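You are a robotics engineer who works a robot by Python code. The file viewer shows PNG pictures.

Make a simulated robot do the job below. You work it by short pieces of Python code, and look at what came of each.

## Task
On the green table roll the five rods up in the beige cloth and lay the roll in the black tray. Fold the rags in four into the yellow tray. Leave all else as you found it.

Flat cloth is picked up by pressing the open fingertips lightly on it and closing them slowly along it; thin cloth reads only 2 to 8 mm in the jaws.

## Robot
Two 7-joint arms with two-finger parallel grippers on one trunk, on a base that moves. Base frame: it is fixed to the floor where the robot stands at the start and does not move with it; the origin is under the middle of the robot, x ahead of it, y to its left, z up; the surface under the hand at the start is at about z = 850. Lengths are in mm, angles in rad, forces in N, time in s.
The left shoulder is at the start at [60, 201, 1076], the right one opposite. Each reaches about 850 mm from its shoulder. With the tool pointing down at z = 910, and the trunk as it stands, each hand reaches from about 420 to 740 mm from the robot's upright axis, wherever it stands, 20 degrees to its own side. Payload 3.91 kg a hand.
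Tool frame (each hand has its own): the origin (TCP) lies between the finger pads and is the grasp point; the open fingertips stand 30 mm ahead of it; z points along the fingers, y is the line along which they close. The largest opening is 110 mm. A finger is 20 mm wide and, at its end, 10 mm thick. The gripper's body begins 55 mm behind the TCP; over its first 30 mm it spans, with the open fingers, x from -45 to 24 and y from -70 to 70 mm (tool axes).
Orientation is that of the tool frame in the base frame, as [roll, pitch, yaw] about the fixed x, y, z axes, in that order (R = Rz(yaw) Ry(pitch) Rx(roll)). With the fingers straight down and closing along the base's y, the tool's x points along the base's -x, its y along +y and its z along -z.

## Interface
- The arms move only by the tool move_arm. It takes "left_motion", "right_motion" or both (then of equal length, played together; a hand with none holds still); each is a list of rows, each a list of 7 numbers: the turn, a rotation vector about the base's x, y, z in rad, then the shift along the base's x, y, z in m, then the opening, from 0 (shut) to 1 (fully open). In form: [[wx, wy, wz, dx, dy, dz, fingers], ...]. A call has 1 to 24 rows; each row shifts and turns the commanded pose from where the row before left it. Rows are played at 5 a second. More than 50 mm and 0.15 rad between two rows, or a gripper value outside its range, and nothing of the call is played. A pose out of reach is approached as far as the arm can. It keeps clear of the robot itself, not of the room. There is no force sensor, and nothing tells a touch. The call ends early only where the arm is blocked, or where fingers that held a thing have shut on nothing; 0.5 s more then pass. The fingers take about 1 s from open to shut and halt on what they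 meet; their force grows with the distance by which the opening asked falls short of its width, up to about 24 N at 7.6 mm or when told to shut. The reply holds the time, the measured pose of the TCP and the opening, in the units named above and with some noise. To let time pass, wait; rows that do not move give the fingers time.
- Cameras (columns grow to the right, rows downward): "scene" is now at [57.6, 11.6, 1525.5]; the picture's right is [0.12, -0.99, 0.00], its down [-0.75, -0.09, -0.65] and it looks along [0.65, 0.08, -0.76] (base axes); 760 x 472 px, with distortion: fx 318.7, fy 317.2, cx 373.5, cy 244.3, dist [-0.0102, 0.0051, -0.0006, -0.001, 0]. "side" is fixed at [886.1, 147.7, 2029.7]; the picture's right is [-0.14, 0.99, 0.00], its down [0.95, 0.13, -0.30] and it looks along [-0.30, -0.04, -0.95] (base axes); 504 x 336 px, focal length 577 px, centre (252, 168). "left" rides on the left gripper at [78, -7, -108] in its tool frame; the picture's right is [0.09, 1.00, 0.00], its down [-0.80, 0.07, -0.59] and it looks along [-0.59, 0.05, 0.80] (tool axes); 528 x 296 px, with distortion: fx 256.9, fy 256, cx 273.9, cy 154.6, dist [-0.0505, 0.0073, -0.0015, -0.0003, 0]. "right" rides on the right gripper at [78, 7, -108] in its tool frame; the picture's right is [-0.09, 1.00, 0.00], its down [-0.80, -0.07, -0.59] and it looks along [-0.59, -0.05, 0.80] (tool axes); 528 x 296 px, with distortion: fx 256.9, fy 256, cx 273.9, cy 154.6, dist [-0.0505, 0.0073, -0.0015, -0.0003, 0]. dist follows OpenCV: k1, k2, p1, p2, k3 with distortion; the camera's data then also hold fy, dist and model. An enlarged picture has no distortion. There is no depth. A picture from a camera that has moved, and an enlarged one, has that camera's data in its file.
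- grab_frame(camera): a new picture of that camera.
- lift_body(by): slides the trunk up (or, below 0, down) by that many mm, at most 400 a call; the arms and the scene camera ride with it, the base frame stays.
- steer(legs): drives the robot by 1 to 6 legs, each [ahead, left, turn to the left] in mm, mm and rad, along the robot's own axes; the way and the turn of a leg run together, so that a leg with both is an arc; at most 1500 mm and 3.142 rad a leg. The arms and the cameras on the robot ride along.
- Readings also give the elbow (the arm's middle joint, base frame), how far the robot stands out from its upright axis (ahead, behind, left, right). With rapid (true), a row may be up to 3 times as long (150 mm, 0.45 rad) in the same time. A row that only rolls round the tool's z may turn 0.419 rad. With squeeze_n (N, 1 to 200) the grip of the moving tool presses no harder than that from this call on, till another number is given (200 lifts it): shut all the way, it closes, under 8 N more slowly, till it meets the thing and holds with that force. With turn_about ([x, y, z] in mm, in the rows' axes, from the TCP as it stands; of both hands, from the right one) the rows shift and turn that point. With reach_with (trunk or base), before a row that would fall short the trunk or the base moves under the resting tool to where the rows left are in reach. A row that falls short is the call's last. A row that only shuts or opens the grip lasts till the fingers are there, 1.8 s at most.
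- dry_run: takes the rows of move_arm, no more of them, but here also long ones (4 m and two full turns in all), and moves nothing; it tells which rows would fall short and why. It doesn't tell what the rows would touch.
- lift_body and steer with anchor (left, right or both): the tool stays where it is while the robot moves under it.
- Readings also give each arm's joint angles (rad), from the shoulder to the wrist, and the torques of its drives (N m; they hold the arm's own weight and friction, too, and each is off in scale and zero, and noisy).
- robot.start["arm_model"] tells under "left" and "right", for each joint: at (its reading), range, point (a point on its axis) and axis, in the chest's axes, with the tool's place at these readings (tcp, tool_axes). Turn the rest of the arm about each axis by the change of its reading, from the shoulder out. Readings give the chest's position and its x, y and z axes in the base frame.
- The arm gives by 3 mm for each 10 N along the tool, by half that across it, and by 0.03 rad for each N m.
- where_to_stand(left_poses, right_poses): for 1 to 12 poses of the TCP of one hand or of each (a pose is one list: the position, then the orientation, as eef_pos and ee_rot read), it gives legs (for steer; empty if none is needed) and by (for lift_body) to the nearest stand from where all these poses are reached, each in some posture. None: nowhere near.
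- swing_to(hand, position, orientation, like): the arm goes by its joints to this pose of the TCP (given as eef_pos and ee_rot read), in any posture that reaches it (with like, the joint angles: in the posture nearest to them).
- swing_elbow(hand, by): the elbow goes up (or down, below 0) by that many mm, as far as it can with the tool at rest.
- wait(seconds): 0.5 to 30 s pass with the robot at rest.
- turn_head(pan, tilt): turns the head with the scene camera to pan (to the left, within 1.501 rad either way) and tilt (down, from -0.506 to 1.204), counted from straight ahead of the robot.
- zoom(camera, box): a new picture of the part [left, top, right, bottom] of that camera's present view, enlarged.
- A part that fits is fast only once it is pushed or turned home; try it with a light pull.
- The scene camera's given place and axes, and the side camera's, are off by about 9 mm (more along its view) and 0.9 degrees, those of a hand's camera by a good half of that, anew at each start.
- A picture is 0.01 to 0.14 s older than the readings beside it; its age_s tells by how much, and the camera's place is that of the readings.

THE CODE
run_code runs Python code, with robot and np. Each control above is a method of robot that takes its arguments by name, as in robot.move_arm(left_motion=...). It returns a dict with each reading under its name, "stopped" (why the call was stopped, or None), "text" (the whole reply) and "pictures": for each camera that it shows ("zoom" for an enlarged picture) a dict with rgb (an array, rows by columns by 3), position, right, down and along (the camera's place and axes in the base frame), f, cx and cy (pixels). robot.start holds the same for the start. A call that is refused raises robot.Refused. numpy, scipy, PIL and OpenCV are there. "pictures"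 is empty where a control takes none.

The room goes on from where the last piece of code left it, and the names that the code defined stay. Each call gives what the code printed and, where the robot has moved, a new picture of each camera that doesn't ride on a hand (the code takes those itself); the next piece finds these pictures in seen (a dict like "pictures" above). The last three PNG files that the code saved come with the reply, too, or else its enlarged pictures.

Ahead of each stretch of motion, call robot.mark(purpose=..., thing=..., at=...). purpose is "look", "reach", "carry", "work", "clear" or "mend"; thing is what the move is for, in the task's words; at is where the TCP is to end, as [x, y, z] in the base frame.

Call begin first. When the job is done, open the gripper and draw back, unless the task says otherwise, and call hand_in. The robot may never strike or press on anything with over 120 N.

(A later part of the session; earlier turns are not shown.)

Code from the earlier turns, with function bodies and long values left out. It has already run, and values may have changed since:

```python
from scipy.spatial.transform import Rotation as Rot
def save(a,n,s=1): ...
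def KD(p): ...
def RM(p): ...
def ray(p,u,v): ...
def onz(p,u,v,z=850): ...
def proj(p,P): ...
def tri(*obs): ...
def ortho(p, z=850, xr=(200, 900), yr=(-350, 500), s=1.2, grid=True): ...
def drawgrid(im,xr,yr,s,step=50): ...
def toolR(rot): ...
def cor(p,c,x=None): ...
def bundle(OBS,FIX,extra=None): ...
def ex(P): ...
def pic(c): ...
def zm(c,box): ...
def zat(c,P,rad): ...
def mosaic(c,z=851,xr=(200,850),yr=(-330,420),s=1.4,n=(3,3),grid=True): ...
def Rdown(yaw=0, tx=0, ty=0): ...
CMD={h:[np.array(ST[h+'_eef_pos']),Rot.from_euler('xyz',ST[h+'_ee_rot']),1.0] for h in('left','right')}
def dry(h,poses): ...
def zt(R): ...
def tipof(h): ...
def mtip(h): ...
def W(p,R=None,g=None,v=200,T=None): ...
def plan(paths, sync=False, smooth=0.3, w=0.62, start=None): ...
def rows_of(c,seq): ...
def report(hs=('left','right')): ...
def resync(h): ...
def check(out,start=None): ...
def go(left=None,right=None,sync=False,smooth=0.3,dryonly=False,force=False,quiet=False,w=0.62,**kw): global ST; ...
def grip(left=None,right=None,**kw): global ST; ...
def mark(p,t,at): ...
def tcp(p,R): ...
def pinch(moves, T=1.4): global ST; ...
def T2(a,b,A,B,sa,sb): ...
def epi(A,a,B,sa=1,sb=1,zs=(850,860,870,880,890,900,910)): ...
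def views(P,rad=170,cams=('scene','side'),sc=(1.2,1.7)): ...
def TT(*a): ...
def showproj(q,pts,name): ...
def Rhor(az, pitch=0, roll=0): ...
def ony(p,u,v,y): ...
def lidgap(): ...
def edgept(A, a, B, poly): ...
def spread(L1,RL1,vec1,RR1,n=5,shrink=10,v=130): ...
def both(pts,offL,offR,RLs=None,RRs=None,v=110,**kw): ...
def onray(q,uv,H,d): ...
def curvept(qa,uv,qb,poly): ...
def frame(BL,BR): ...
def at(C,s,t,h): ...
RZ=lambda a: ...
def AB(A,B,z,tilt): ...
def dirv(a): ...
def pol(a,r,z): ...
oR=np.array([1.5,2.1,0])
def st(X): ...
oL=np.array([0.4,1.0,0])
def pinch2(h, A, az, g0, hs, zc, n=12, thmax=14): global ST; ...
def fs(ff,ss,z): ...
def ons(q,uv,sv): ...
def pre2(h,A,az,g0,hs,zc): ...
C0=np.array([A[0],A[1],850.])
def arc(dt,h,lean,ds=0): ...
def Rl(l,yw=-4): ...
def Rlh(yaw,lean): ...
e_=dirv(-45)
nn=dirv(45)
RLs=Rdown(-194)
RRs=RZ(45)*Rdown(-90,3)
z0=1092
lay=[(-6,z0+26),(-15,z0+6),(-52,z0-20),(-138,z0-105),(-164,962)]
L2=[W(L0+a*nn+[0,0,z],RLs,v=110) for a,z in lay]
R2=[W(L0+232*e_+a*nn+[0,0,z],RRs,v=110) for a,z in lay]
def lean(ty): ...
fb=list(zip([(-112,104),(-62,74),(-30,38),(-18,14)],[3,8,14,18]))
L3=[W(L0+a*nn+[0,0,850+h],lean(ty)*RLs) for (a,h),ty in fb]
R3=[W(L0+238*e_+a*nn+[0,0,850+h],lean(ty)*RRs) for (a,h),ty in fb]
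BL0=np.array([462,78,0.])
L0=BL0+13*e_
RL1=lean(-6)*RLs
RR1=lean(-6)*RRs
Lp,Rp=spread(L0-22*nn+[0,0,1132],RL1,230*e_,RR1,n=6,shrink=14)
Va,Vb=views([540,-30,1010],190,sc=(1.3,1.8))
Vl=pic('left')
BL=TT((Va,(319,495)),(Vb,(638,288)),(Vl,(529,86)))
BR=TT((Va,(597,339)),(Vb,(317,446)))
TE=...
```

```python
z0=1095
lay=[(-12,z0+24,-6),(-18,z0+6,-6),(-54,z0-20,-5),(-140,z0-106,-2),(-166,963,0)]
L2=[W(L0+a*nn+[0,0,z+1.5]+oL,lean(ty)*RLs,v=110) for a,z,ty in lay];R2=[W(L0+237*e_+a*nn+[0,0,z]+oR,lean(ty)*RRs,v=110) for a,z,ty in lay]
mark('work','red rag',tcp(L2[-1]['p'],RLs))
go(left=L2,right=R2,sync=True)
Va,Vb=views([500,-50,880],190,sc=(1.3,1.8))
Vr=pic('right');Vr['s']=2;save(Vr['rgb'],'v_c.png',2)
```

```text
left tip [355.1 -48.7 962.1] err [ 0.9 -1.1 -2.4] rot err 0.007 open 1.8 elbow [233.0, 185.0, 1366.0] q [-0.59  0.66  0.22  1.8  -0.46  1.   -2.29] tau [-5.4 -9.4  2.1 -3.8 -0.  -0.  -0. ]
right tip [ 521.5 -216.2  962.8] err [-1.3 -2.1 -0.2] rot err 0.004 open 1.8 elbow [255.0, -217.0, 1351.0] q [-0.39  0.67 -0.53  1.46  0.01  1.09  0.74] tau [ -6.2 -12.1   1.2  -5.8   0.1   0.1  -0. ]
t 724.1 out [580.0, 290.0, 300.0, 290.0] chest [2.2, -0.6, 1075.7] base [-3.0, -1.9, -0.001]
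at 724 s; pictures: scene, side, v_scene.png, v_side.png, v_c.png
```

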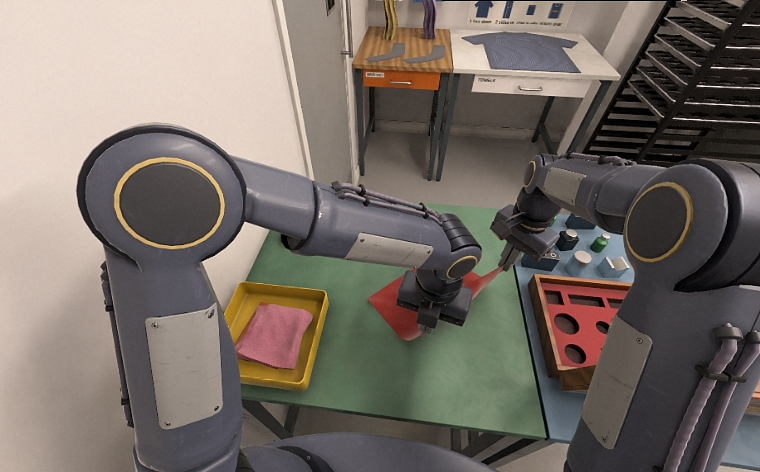

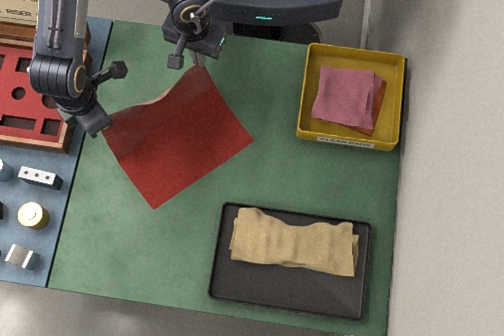

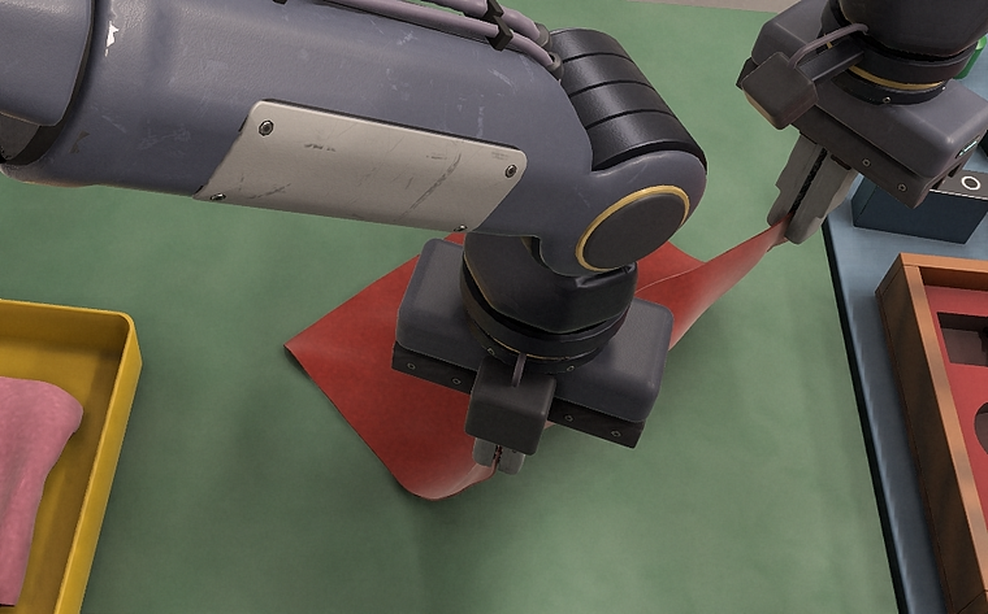

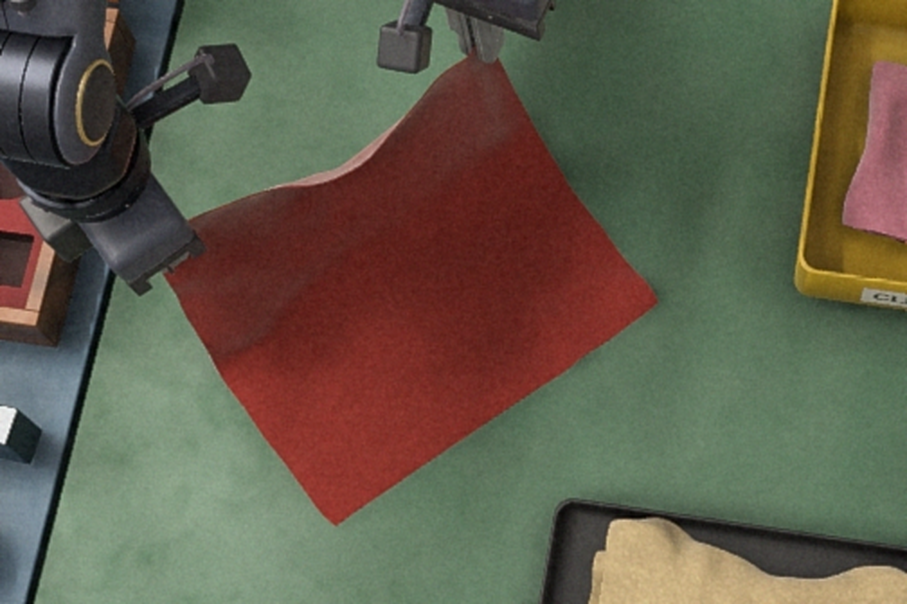

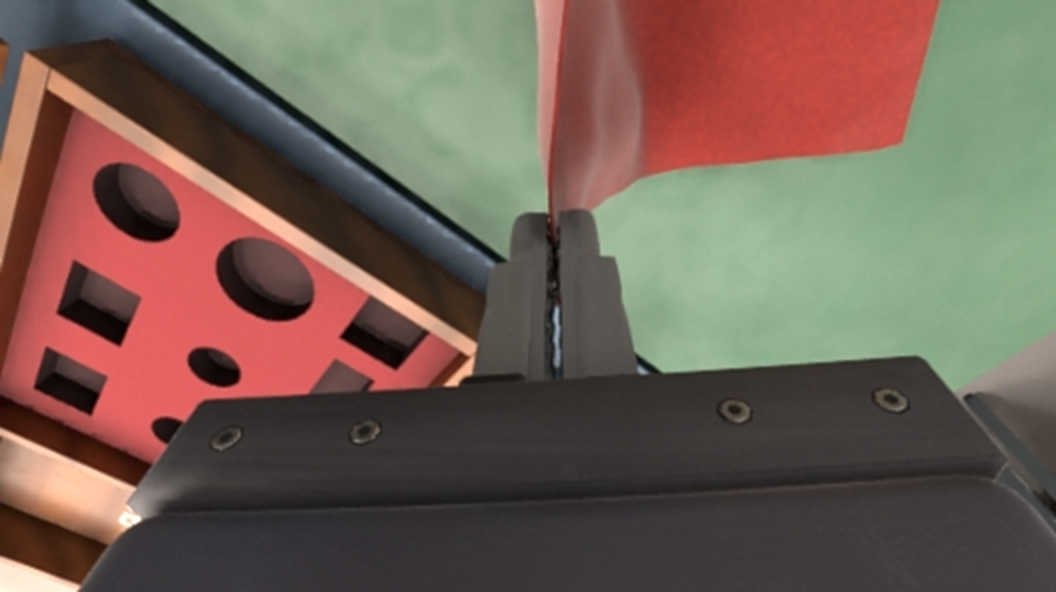

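```python
BL=TT((Va,(285,346)),(Vb,(657,298)));BR=TT((Vb,(335,524)),(Vr,(903,143)))
print(onz(Vb,657/1.8,298/1.8,853),onz(Vb,335/1.8,524/1.8,852),onz(Va,285/1.3,346/1.3,853),np.linalg.norm(BL-BR))
n_,t_,ang=frame(BL,BR);print(ang)
for uv in [(570,180),(610,240)]: print('left side',((onz(Vb,uv[0]/1.8,uv[1]/1.8,852)-BL)@t_).round(1))
for uv in [(290,465),(245,410)]: print('right side',((onz(Vb,uv[0]/1.8,uv[1]/1.8,852)-BR)@t_).round(1))
print('hands',(mtip('left')-BL)@n_,(mtip('left')-BL)@t_,(mtip('right')-BR)@n_,(mtip('right')-BR)@t_)
```

```text
[468.2  80.3 856.7] [0.3 0.3]
[ 652.4 -102.7  853.4] [0.4 0.4]
[466.9    79.789 853.   ] [ 651.973 -102.613  852.   ] [470.354  80.995 853.   ] 259.66399703051707
45.20256018092661
left side 3.6
left side -0.2
right side -1.6
right side -5.0
hands -171.15396718466405 -10.66888657861838 -172.76990768360488 12.857681476281693
at 724 s; pictures: none, as the robot has not moved
```

```python
print(BL,BR,n_,t_,ang,oL,oR)
print(CMD)
report()
```

```text
[468.163  80.295 856.717] [ 652.406 -102.65   853.407] [0.705 0.71  0.   ] [-0.71   0.705  0.   ] 45.20256018092661 [0.4 1.  0. ] [1.5 2.1 0. ]
{'left': [array([354.213, -47.572, 994.5  ]), Rotation.from_matrix(array([[ 0.97 , -0.242, -0.   ],
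                            [-0.242, -0.97 , -0.   ],
                            [-0.   ,  0.   , -1.   ]])), np.float64(0.0)], 'right': [array([ 524.007, -215.167,  992.959]), Rotation.from_matrix(array([[-0.706,  0.707, -0.037],
                            [ 0.706,  0.707,  0.037],
                            [ 0.052,  0.   , -0.999]])), np.float64(0.0)]}
left tip [355.1 -48.7 962.1] err [ 0.9 -1.1 -2.4] rot err 0.007 open 1.8 elbow [233.0, 185.0, 1366.0] q [-0.59  0.66  0.22  1.8  -0.46  1.   -2.29] tau [-5.4 -9.4  2.1 -3.8 -0.  -0.  -0. ]
right tip [ 521.5 -216.2  962.8] err [-1.3 -2.1 -0.2] rot err 0.004 open 1.8 elbow [255.0, -217.0, 1351.0] q [-0.39  0.67 -0.53  1.46  0.01  1.09  0.74] tau [ -6.2 -12.1   1.2  -5.8   0.1   0.1  -0. ]
t 724.1 out [580.0, 290.0, 300.0, 290.0] chest [2.2, -0.6, 1075.7] base [-3.0, -1.9, -0.001]
at 724 s; pictures: none, as the robot has not moved
```

```python
Va,Vb=views([520,-60,860],230,sc=(1.3,1.8))
save(pic('scene')['rgb'],'scene.png',1.5)
```

```text
at 724 s; pictures: v_scene.png, v_side.png, scene.png
```

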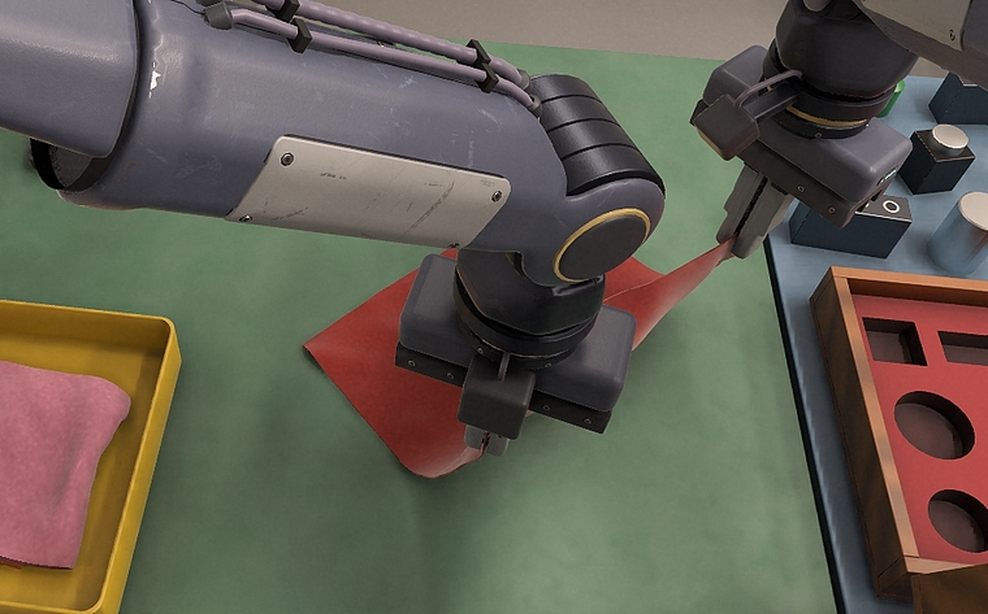

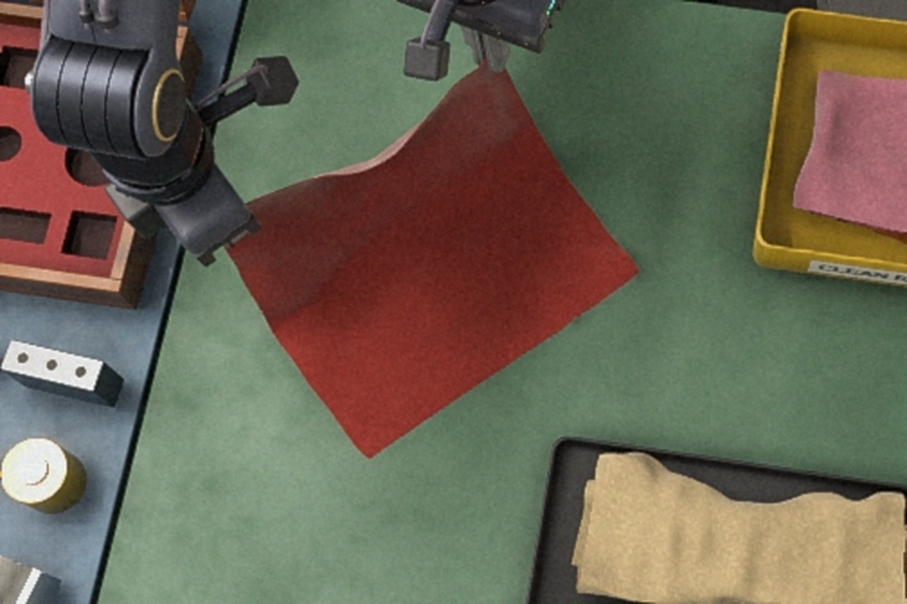

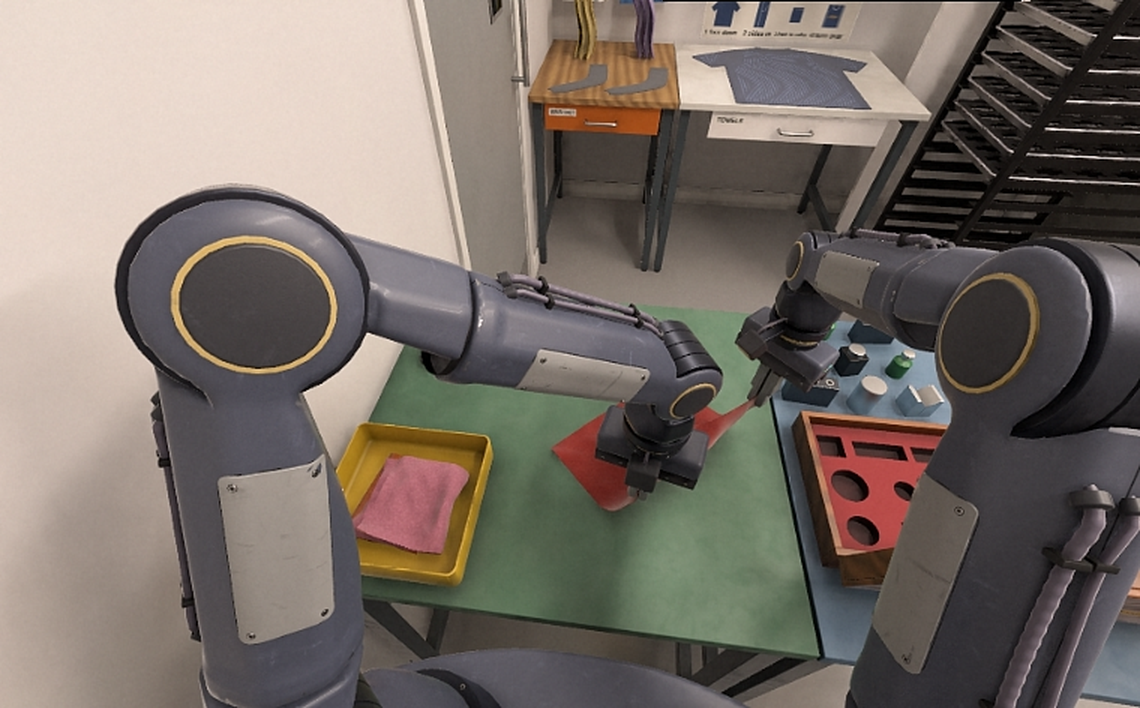

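```python
pts=[(-112,104,3),(-62,74,8),(-32,40,14)]
Lp=[W(at(BL,s,-9.5,h+2)+oL,lean(ty)*RLs) for s,h,ty in pts]
Rp=[W(at(BR,s,11,h)+oR,lean(ty)*RRs) for s,h,ty in pts]
go(left=Lp,right=Rp,sync=True,dryonly=True)
mark('work','red rag',tcp(Lp[-1]['p'],Lp[-1]['R']))
go(left=Lp,right=Rp,sync=True)
Va,Vb=views([540,-30,860],200,sc=(1.3,1.8))
pl=pic('left');pr=pic('right');save(np.vstack([pl['rgb'],pr['rgb']]),'hands.png',1.8)
```

```text
6 rows; every row is in reach
left tip [454.3  50.8 889.9] err [ 1.5 -1.1 -2.1] rot err 0.007 open 1.8 elbow [303.0, 255.0, 1305.0] q [-0.12  0.81  0.23  1.62 -0.35  0.97 -2.83] tau [ -8.  -10.9   2.7  -3.5   0.3   0.1   0. ]
right tip [ 622.8 -117.6  890.5] err [-0.7 -2.1  0.5] rot err 0.006 open 1.8 elbow [368.0, -130.0, 1197.0] q [-0.34  1.31 -0.49  0.62  0.03  1.54  0.95] tau [ -8.4 -18.6   0.3  -5.8  -0.1   0.2  -0. ]
t 726.7 out [720.0, 290.0, 320.0, 290.0] chest [3.0, 0.2, 1075.7] base [-3.0, -1.9, -0.001]
at 727 s; pictures: scene, side, v_scene.png, v_side.png, hands.png
```

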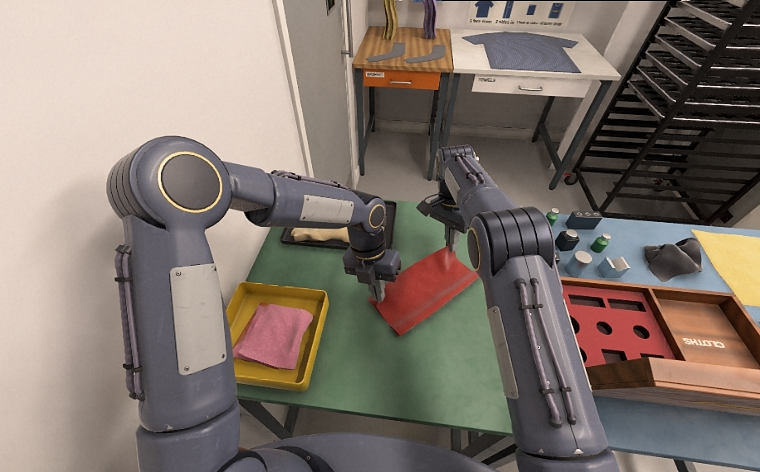

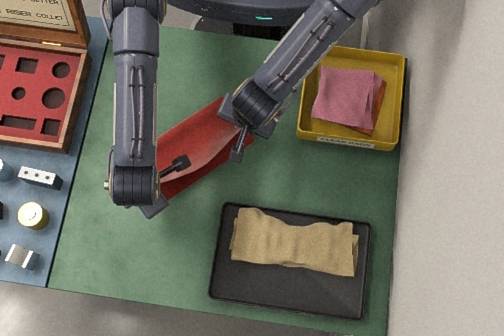

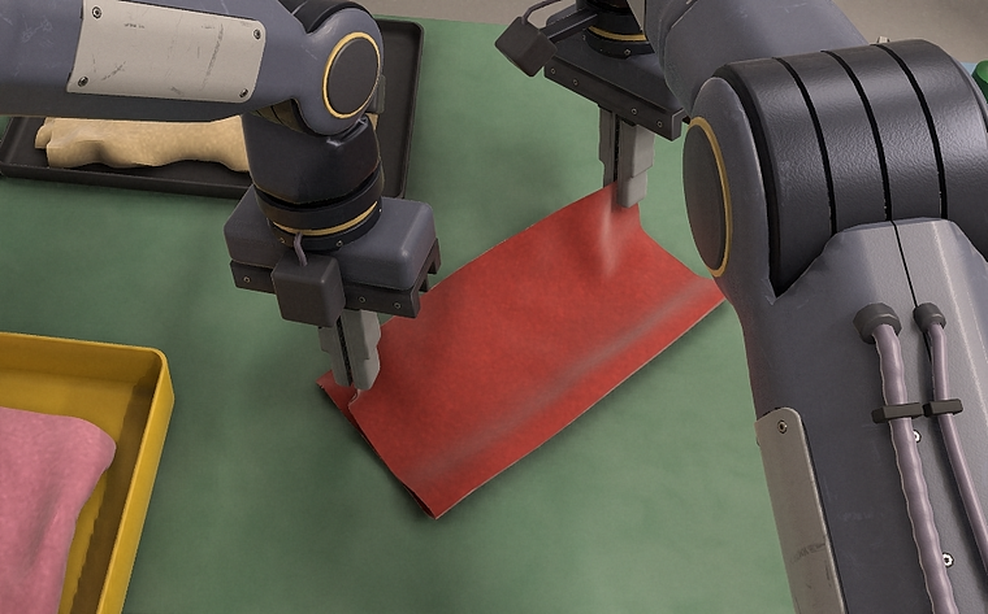

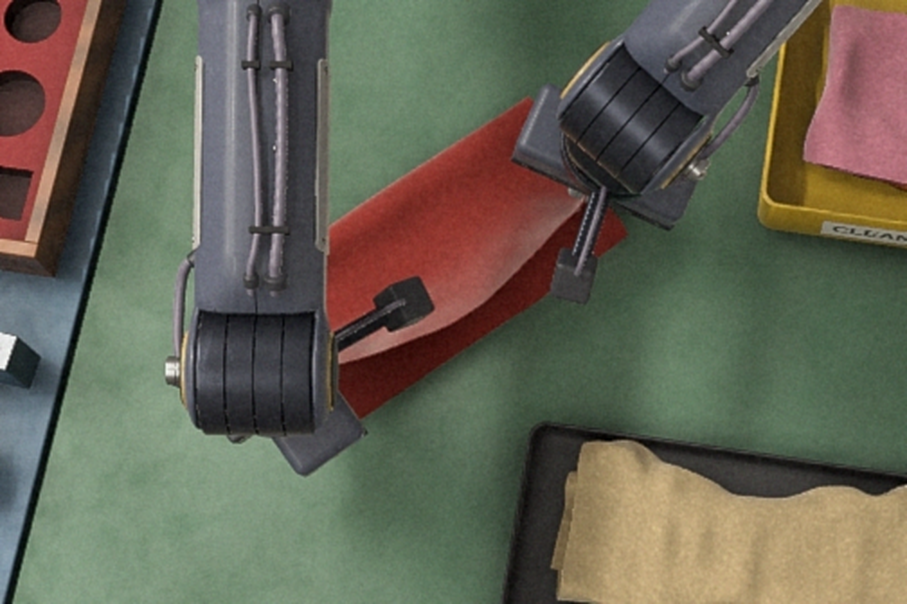

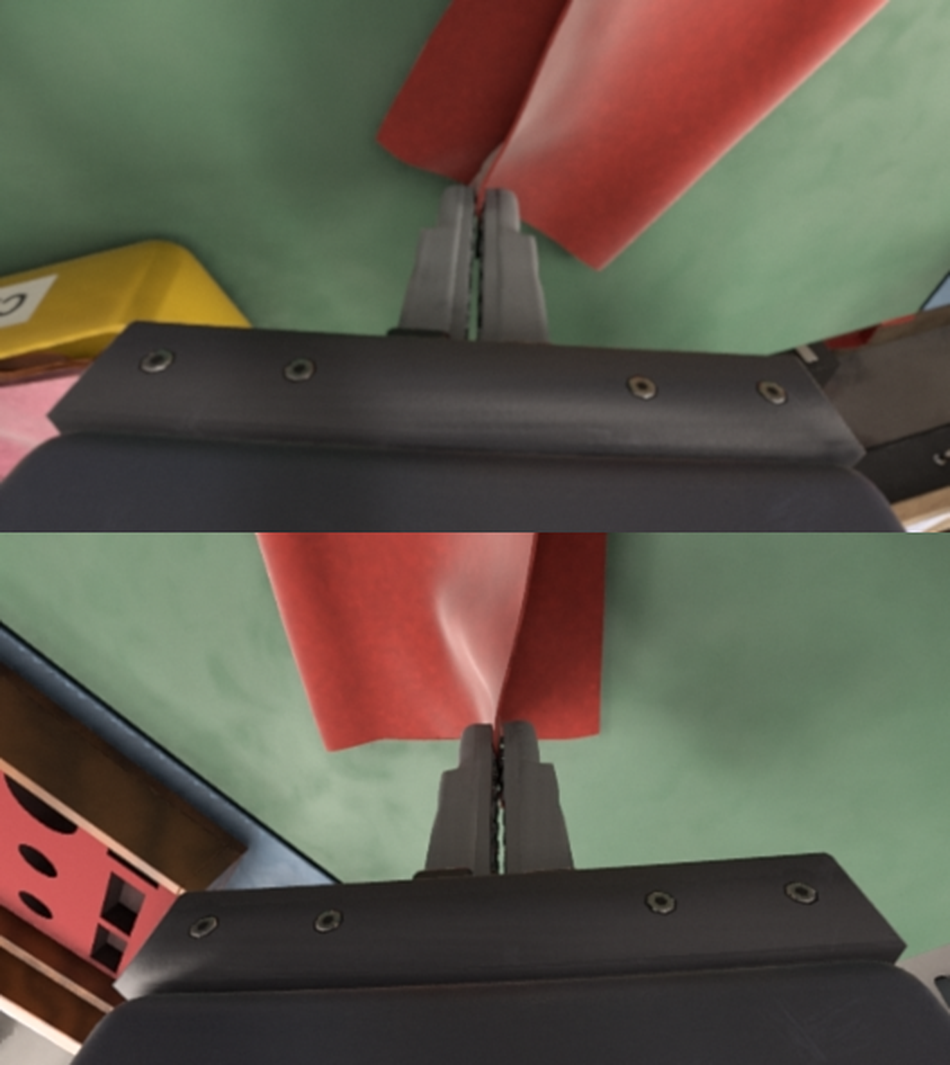

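```python
def st_(P,C): d=np.array(P)[:2]-np.array(C)[:2]; return np.round([d@n_[:2],d@t_[:2]],1)
for z in (852,856):
    a=onz(pl,377/1.8,141/1.8,z);b=onz(pl,599/1.8,269/1.8,z+8)
    c=onz(pr,599/1.8,(733-532.8)/1.8,z);d=onz(pr,330/1.8,(750-532.8)/1.8,z+8)
    print(z,'BL',np.round(a,1),st_(a,BL),'foldL',np.round(b,1),st_(b,BL),'BR',np.round(c,1),st_(c,BR),'foldR',np.round(d,1),st_(d,BR))
print(TT((Va,(317,383)),(Vb,(627,234))))
print(TT((Va,(436,517)),(Vb,(530,97))))
ql=zm('left',[190,40,350,160]);qr=zm('right',[170,30,350,150]);save(ql['rgb'],'ql.png',1.6);save(qr['rgb'],'qr.png',1.6)
```

```text
852 BL [466.9  82.2 852. ] [0.4 2.3] foldL [379.   -1.8 860. ] [-121.1    5.4] BR [ 652.5 -102.5  852. ] [0.2 0. ] foldR [ 571.7 -194.1  860. ] [-121.7   -7.2]
856 BL [468.9  81.6 856. ] [1.4 0.4] foldL [383.4  -0.2 864. ] [-116.9    3.4] BR [ 651.4 -101.1  856. ] [0.4 1.8] foldR [ 572.4 -190.4  864. ] [-118.6   -5.1]
[469.5  80.6 853.3] [0.2 0.2]
[469.492  80.591 853.273]
[381.5  -3.2 864.2] [0.1 0.1]
[381.482  -3.197 864.227]
at 727 s; pictures: ql.png, qr.png
```

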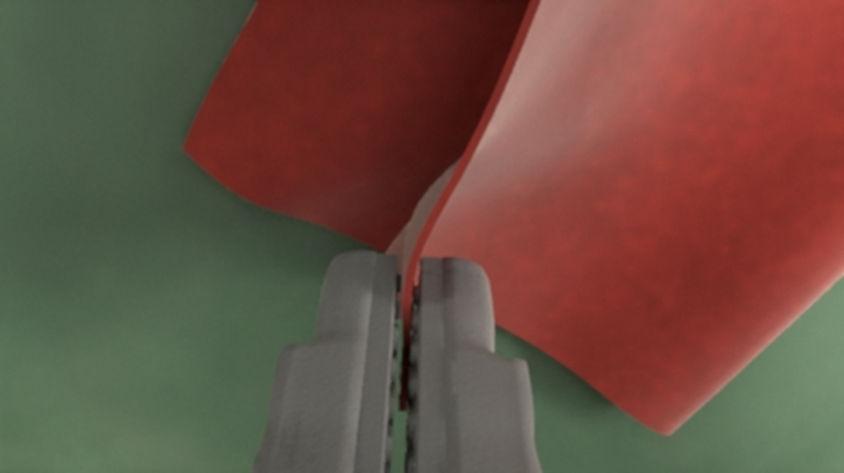

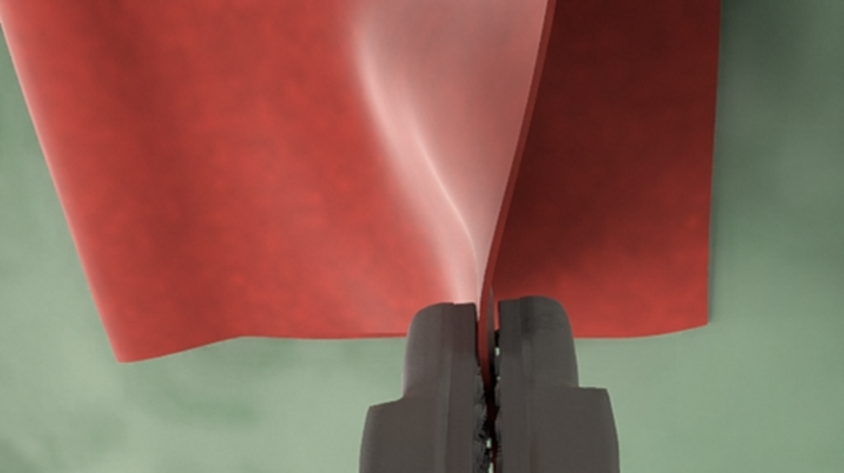

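```python
Lp=[W(at(BL,-18,-9.5,14+2)+oL,lean(18)*RLs,v=80)]
Rp=[W(at(BR,-16.5,11,14)+oR,lean(18)*RRs,v=80)]
go(left=Lp,right=Rp,sync=True,dryonly=True)
mark('work','red rag',tcp(Lp[-1]['p'],Lp[-1]['R']))
go(left=Lp,right=Rp,sync=True)
Va,Vb=views([540,-30,860],200,sc=(1.3,1.8))
ql=zm('left',[170,40,370,160]);qr=zm('right',[160,30,360,150]);save(np.vstack([ql['rgb'],qr['rgb']]),'hands.png',1.6)
```

```text
4 rows; every row is in reach
left tip [464.   61.4 863.3] err [ 1.4 -0.4 -2.7] rot err 0.009 open 1.8 elbow [324.0, 280.0, 1273.0] q [ 0.02  0.9   0.32  1.57 -0.4   0.99 -2.86] tau [ -7.9 -11.5   3.1  -2.9   0.4   0.    0. ]
right tip [ 633.7 -106.1  863.7] err [-0.8 -1.6 -0.3] rot err 0.008 open 1.8 elbow [385.0, -123.0, 1128.0] q [-0.27  1.51 -0.5   0.28  0.02  1.73  0.98] tau [ -9.2 -20.3   0.3  -5.9  -0.2   0.3   0. ]
t 728.6 out [740.0, 290.0, 350.0, 290.0] chest [3.2, 0.4, 1075.9] base [-3.0, -1.9, -0.001]
at 729 s; pictures: scene, side, v_scene.png, v_side.png, hands.png
```

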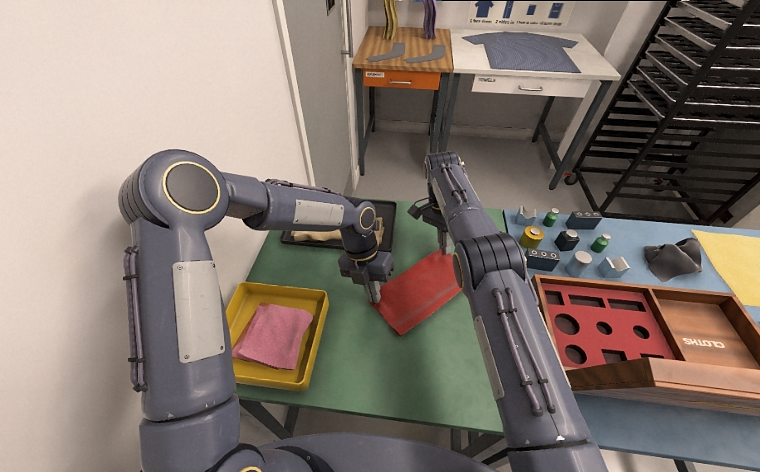

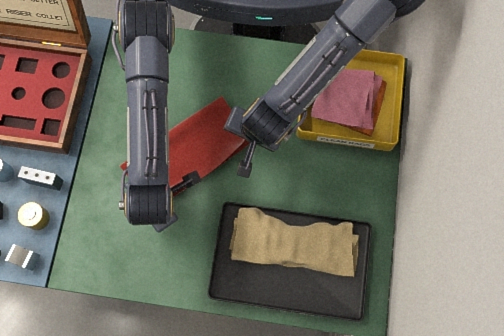

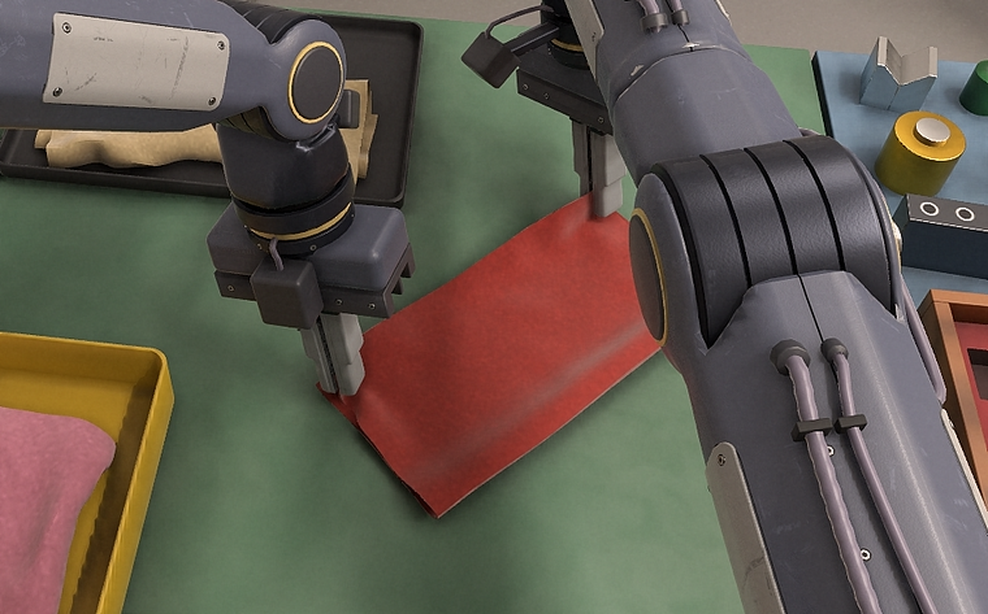

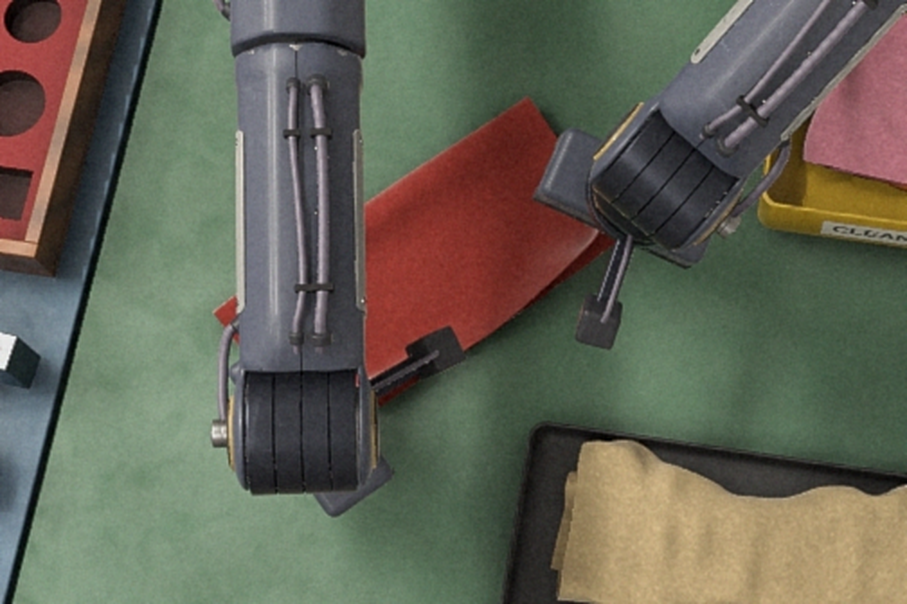

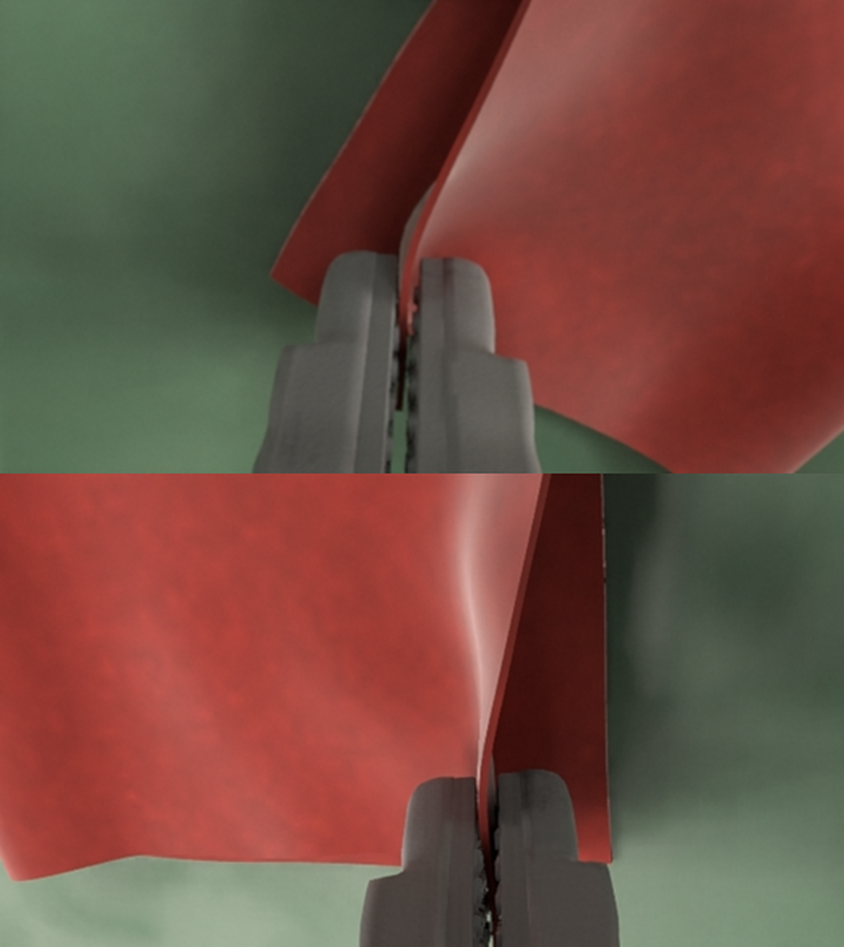

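```python
pL=tipof('left');pR=tipof('right')
mark('clear','red rag',tcp(pL+12*n_+[0,0,14],CMD['left'][1]))
go(left=[W(pL,lean(18)*RLs,g=16,T=0.6),W(pL+12*n_+[0,0,14],lean(18)*RLs,T=0.5),W(pL+14*n_+[0,0,45],lean(10)*RLs,T=0.4)],
   right=[W(pR,lean(18)*RRs,g=16,T=0.6),W(pR+10*n_+[0,0,14],lean(18)*RRs,T=0.5),W(pR+8*n_+[0,0,45],lean(10)*RRs,T=0.4)],sync=True,dryonly=True)
Lp=[W(pL,lean(18)*RLs,g=16,T=0.6),W(pL+12*n_+[0,0,14],lean(18)*RLs,T=0.5),W(pL+14*n_+[0,0,45],lean(10)*RLs,T=0.4),W([490,50,960],Rdown(-175),g=30),W([530,-20,990],Rdown(-135),g=43)]
Rp=[W(pR,lean(18)*RRs,g=16,T=0.6),W(pR+10*n_+[0,0,14],lean(18)*RRs,T=0.5),W(pR+8*n_+[0,0,45],lean(10)*RRs,T=0.4),W([630,-180,985],Rdown(-50),g=25),W([610,-320,1020],Rdown(-60),g=30)]
go(left=Lp,right=Rp,sync=True,dryonly=True)
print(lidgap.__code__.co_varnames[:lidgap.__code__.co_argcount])
```

```text
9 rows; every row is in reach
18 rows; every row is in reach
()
at 729 s; pictures: scene, side
```

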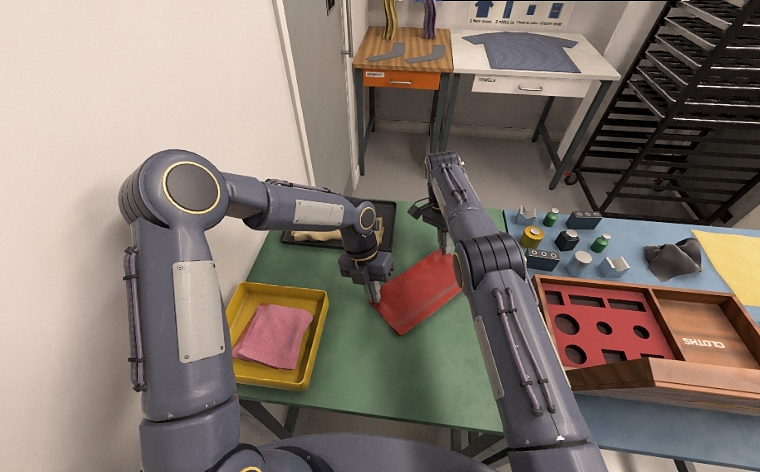

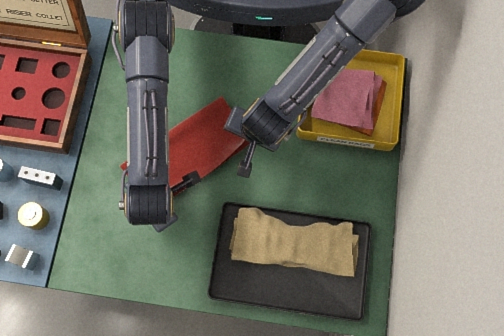

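```python
mark('clear','red rag',tcp(Lp[-1]['p'],Lp[-1]['R']))
go(left=Lp,right=Rp,sync=True)
print(lidgap())
Va,Vb=views([520,-60,860],200,sc=(1.3,1.8))
pl=pic('left');save(pl['rgb'],'hands.png',1.8)
```

```text
left tip [531.3 -21.4 987.6] err [ 1.3 -1.4 -2.4] rot err 0.007 open 43.5 elbow [294.0, 163.0, 1317.0] q [-0.47  0.89  0.07  1.18 -0.37  1.27 -1.69] tau [ -8.  -12.8   1.8  -4.7  -0.    0.1   0. ]
right tip [ 608.4 -321.9 1019.6] err [-1.6 -1.9 -0.4] rot err 0.005 open 29.9 elbow [305.0, -248.0, 1305.0] q [-0.14  0.82 -0.54  0.9   0.04  1.41  0.81] tau [ -8.  -15.9   0.6  -6.1  -0.   -0.2   0. ]
t 734.1 out [670.0, 290.0, 290.0, 370.0] chest [2.9, -0.7, 1076.0] base [-3.0, -1.9, -0.001]
lid gap 57
None
at 734 s; pictures: scene, side, v_scene.png, v_side.png, hands.png
```

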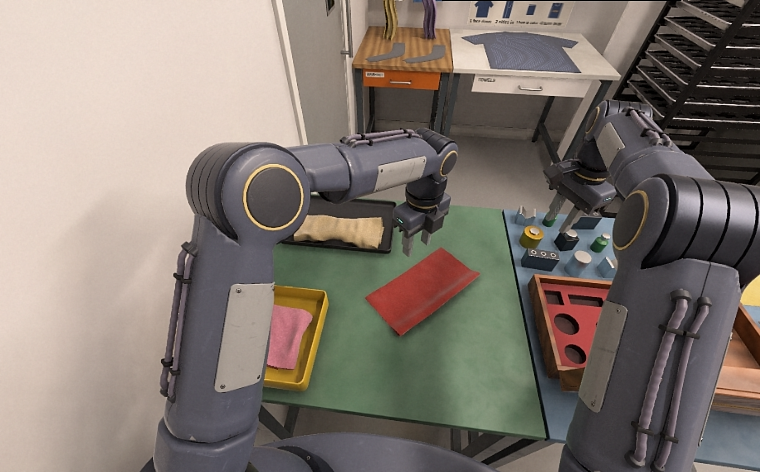

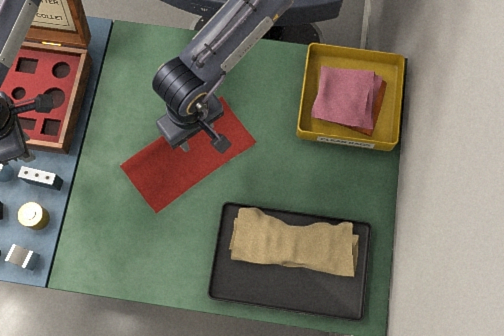

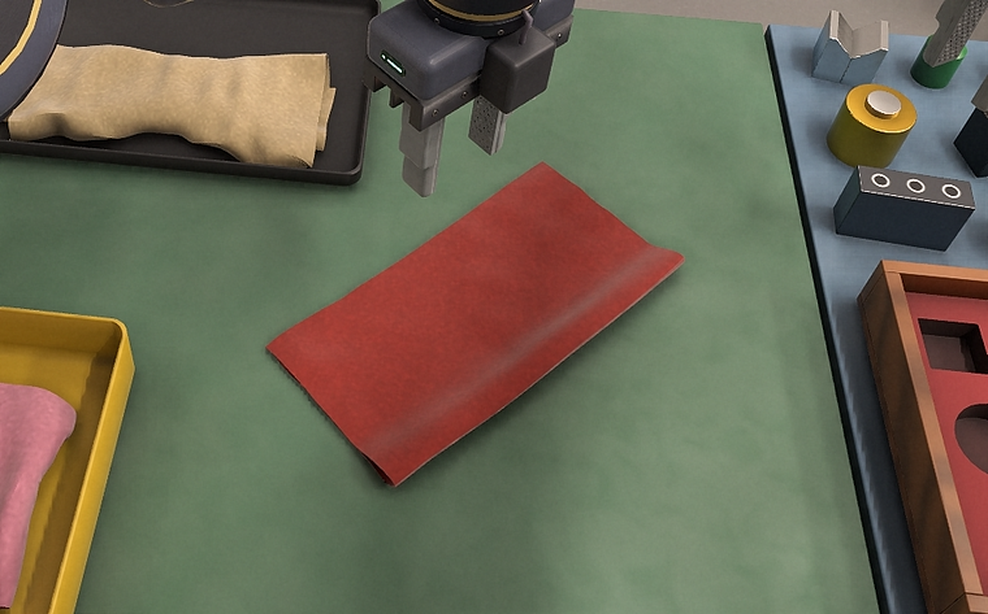

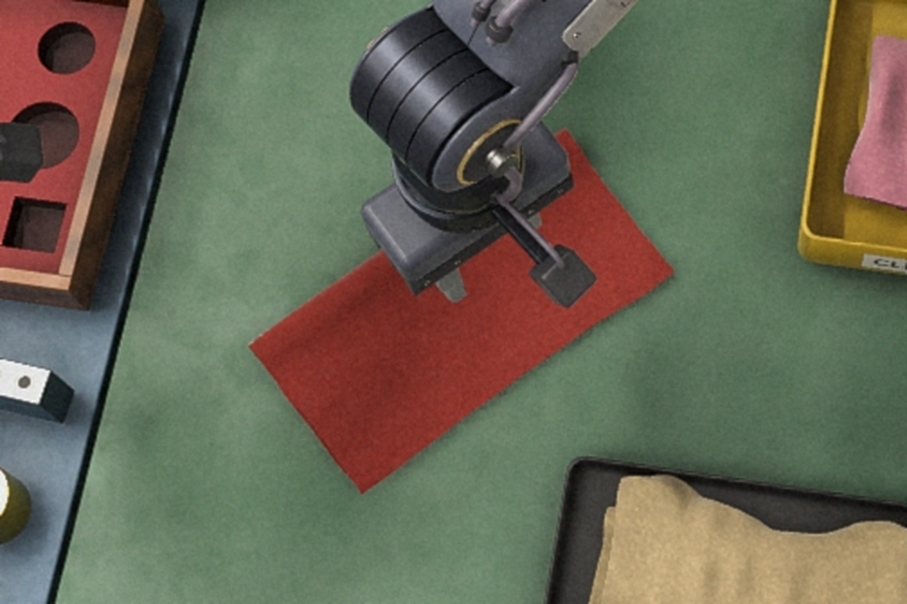

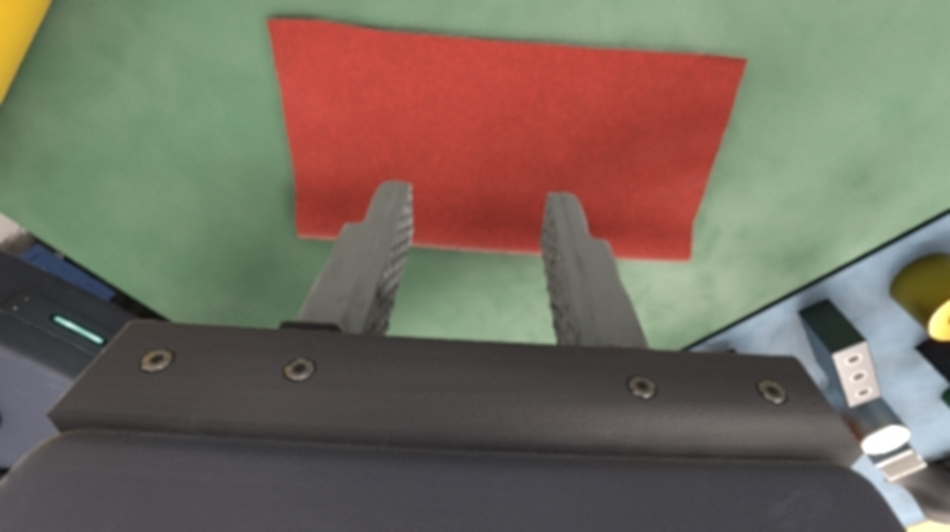

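```python
FL=TT((Va,(266,347)),(Vb,(675,272)));FR=TT((Va,(543,162)),(Vb,(362,493)))
NR=TT((Va,(684,259)),(Vb,(249,346)));NL=TT((Va,(394,486)),(Vb,(567,128)))
pl['s']=1.8
for nm,uv,z in(('FL',(268,18),856),('FR',(746,59),855),('NR',(690,260),864),('NL',(298,236),864)):
    print(nm,np.round(onz(pl,uv[0]/1.8,uv[1]/1.8,z),1))
for nm,P in zip('FL FR NR NL'.split(),(FL,FR,NR,NL)): print(nm,st_(P,BR))
q=zat('scene',[610,-145,855],75);save(q['rgb'],'a.png',1.3)
q=zat('side',[610,-145,855],75);save(q['rgb'],'b.png',1.6)
```

```text
[472.5  87.5 854.5] [0.2 0.2]
[659.7 -96.2 853.1] [0.5 0.5]
[ 573.2 -190.7  863.6] [0.8 0.8]
[381.   -3.9 864.5] [0.3 0.3]
FL [470.5  85.6 856. ]
FR [653.2 -93.  855. ]
NR [ 569.7 -188.1  864. ]
NL [378.7  -4.5 864. ]
FL [  8.2 261.6]
FR [ 9.7 -0.7]
NR [-118.3   -5.9]
NL [-121.1  262.2]
at 734 s; pictures: a.png, b.png
```

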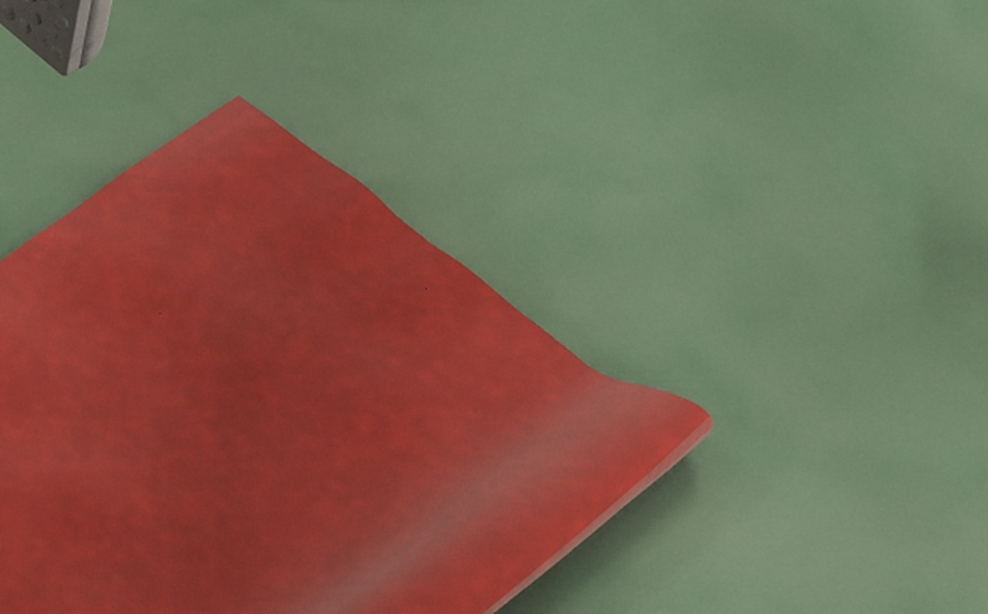

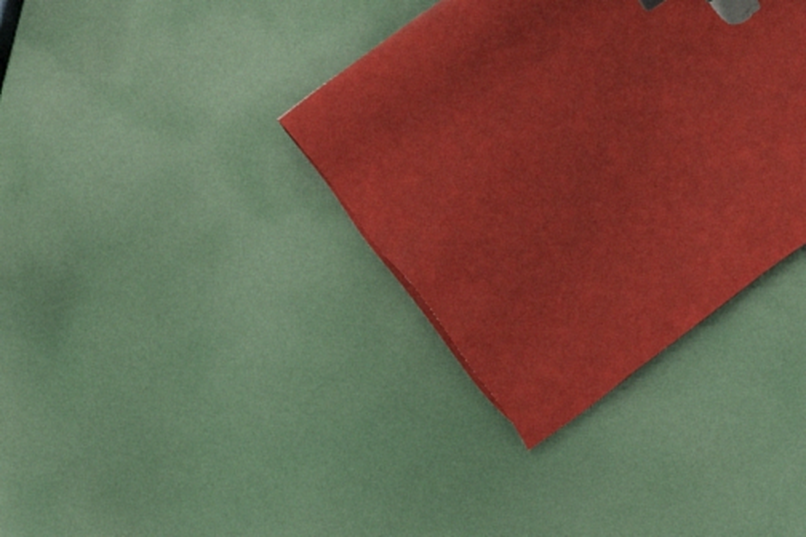

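```python
for uv in((388,281),(404,303),(374,255)): print(st_(onz(q,uv[0]/1.6,uv[1]/1.6,852),BR))
az=ang-90
A=at(BR,-56,33,0)+oL
p0,Rp0=pre2('left',A,az,43,3,852.2)
print(A,p0,Rp0.as_euler('xyz',degrees=True))
Lp=[W(p0+[-12,12,70],Rp0,g=43),W(p0+[0,0,22],Rp0,v=120)]
go(left=Lp,dryonly=True)
mark('reach','red rag',tcp(p0,Rp0))
go(left=Lp)
pl=pic('left');save(pl['rgb'],'hands.png',1.8)
Va,Vb=views([600,-130,860],110,sc=(1.3,1.8))
```

```text
[-59.8  -7.6]
[-51.   -7.5]
[-69.4  -6.6]
[ 589.931 -118.136  850.   ] [ 605.151 -133.248  850.7  ] [-175.999    0.      45.203]
8 rows; left hand would fall short: row 7 (row 7: joint 4 at its end (1 is at the shoulder); short by 10.0 mm and 0.0 rad; no clear posture reaches the last pose from here; it does with the base 100.0 mm ahead and 0.0 to the left; it does with the tool turned by [0.0, -0.524, -0.035] rad about the base axes; with reach_with the robot looks for a place from which the rows are in reach)
Traceback (most recent call last):
  File "code291", line 9, in <module>
    go(left=Lp)
    ~~^^^^^^^^^
  File "code15", line 63, in go
    if 'every row' not in t and not force: raise RuntimeError(t)
                                           ^^^^^^^^^^^^^^^^^^^^^
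RuntimeError: left hand would fall short: row 7 (row 7: joint 4 at its end (1 is at the shoulder); short by 10.0 mm and 0.0 rad; no clear posture reaches the last pose from here; it does with the base 100.0 mm ahead and 0.0 to the left; it does with the tool turned by [0.0, -0.524, -0.035] rad about the base axes; with reach_with the robot looks for a place from which the rows are in reach)
at 734 s; pictures: scene, side
```

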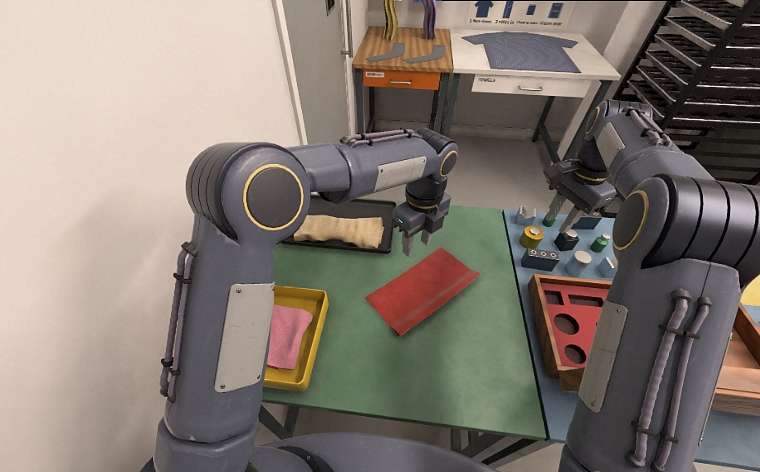

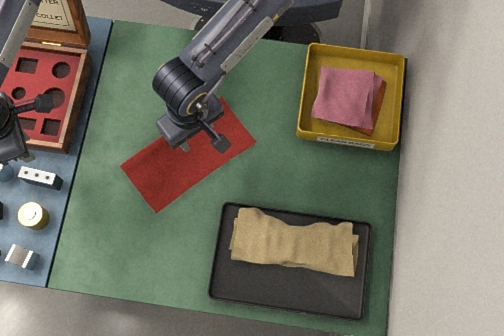

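```python
for uv in((528,450),(278,119)): print(st_(onz(q,uv[0]/1.6,uv[1]/1.6,853),BR))
A=at(BR,-56,31,0)+oR
p0,Rp0=pre2('right',A,az,43,3,850.2)
print(A,p0,Rp0.as_euler('xyz',degrees=True))
Rp=[W(p0+[4,-30,85],Rdown(-120),g=43),W(p0+[0,0,22],Rp0,v=120)]
Lp=[W([580,120,1040],Rdown(-135)),W([600,160,1060],Rdown(-135))]
go(left=Lp,right=Rp,dryonly=True)
def arcf(dt,h,lean_,ds=0): return dict(p=C0+dt*t_+ds*n_+[0,0,h],R=RZ(ang)*Rdown(0,-lean_)*RZ(180))
C0=np.array([A[0],A[1],850.])
print(arcf(0,0,0)['R'].as_euler('xyz',degrees=True), arcf(0,0,20)['R'].apply([0,0,-1]),t_)
arcpts=[(8,35,-8),(35,72,3),(75,92,15),(118,90,26),(156,66,34),(184,40,29),(194,21,27)]
go(left=Lp,right=Rp+[W(p0,Rp0)]+[W(**arcf(*a)) for a in arcpts]+[W(**arcf(205,26,26)),W(**arcf(243,22,17))],dryonly=True)
```

```text
[10.4 -2.3]
[-123.7   -6.8]
[ 592.451 -118.445  850.   ] [ 607.67  -133.558  848.7  ] [-175.999    0.      45.203]
13 rows; every row is in reach
[180.      0.     45.203] [-0.243  0.241  0.94 ] [-0.71   0.705  0.   ]
24 rows; every row is in reach
at 734 s; pictures: scene, side
```

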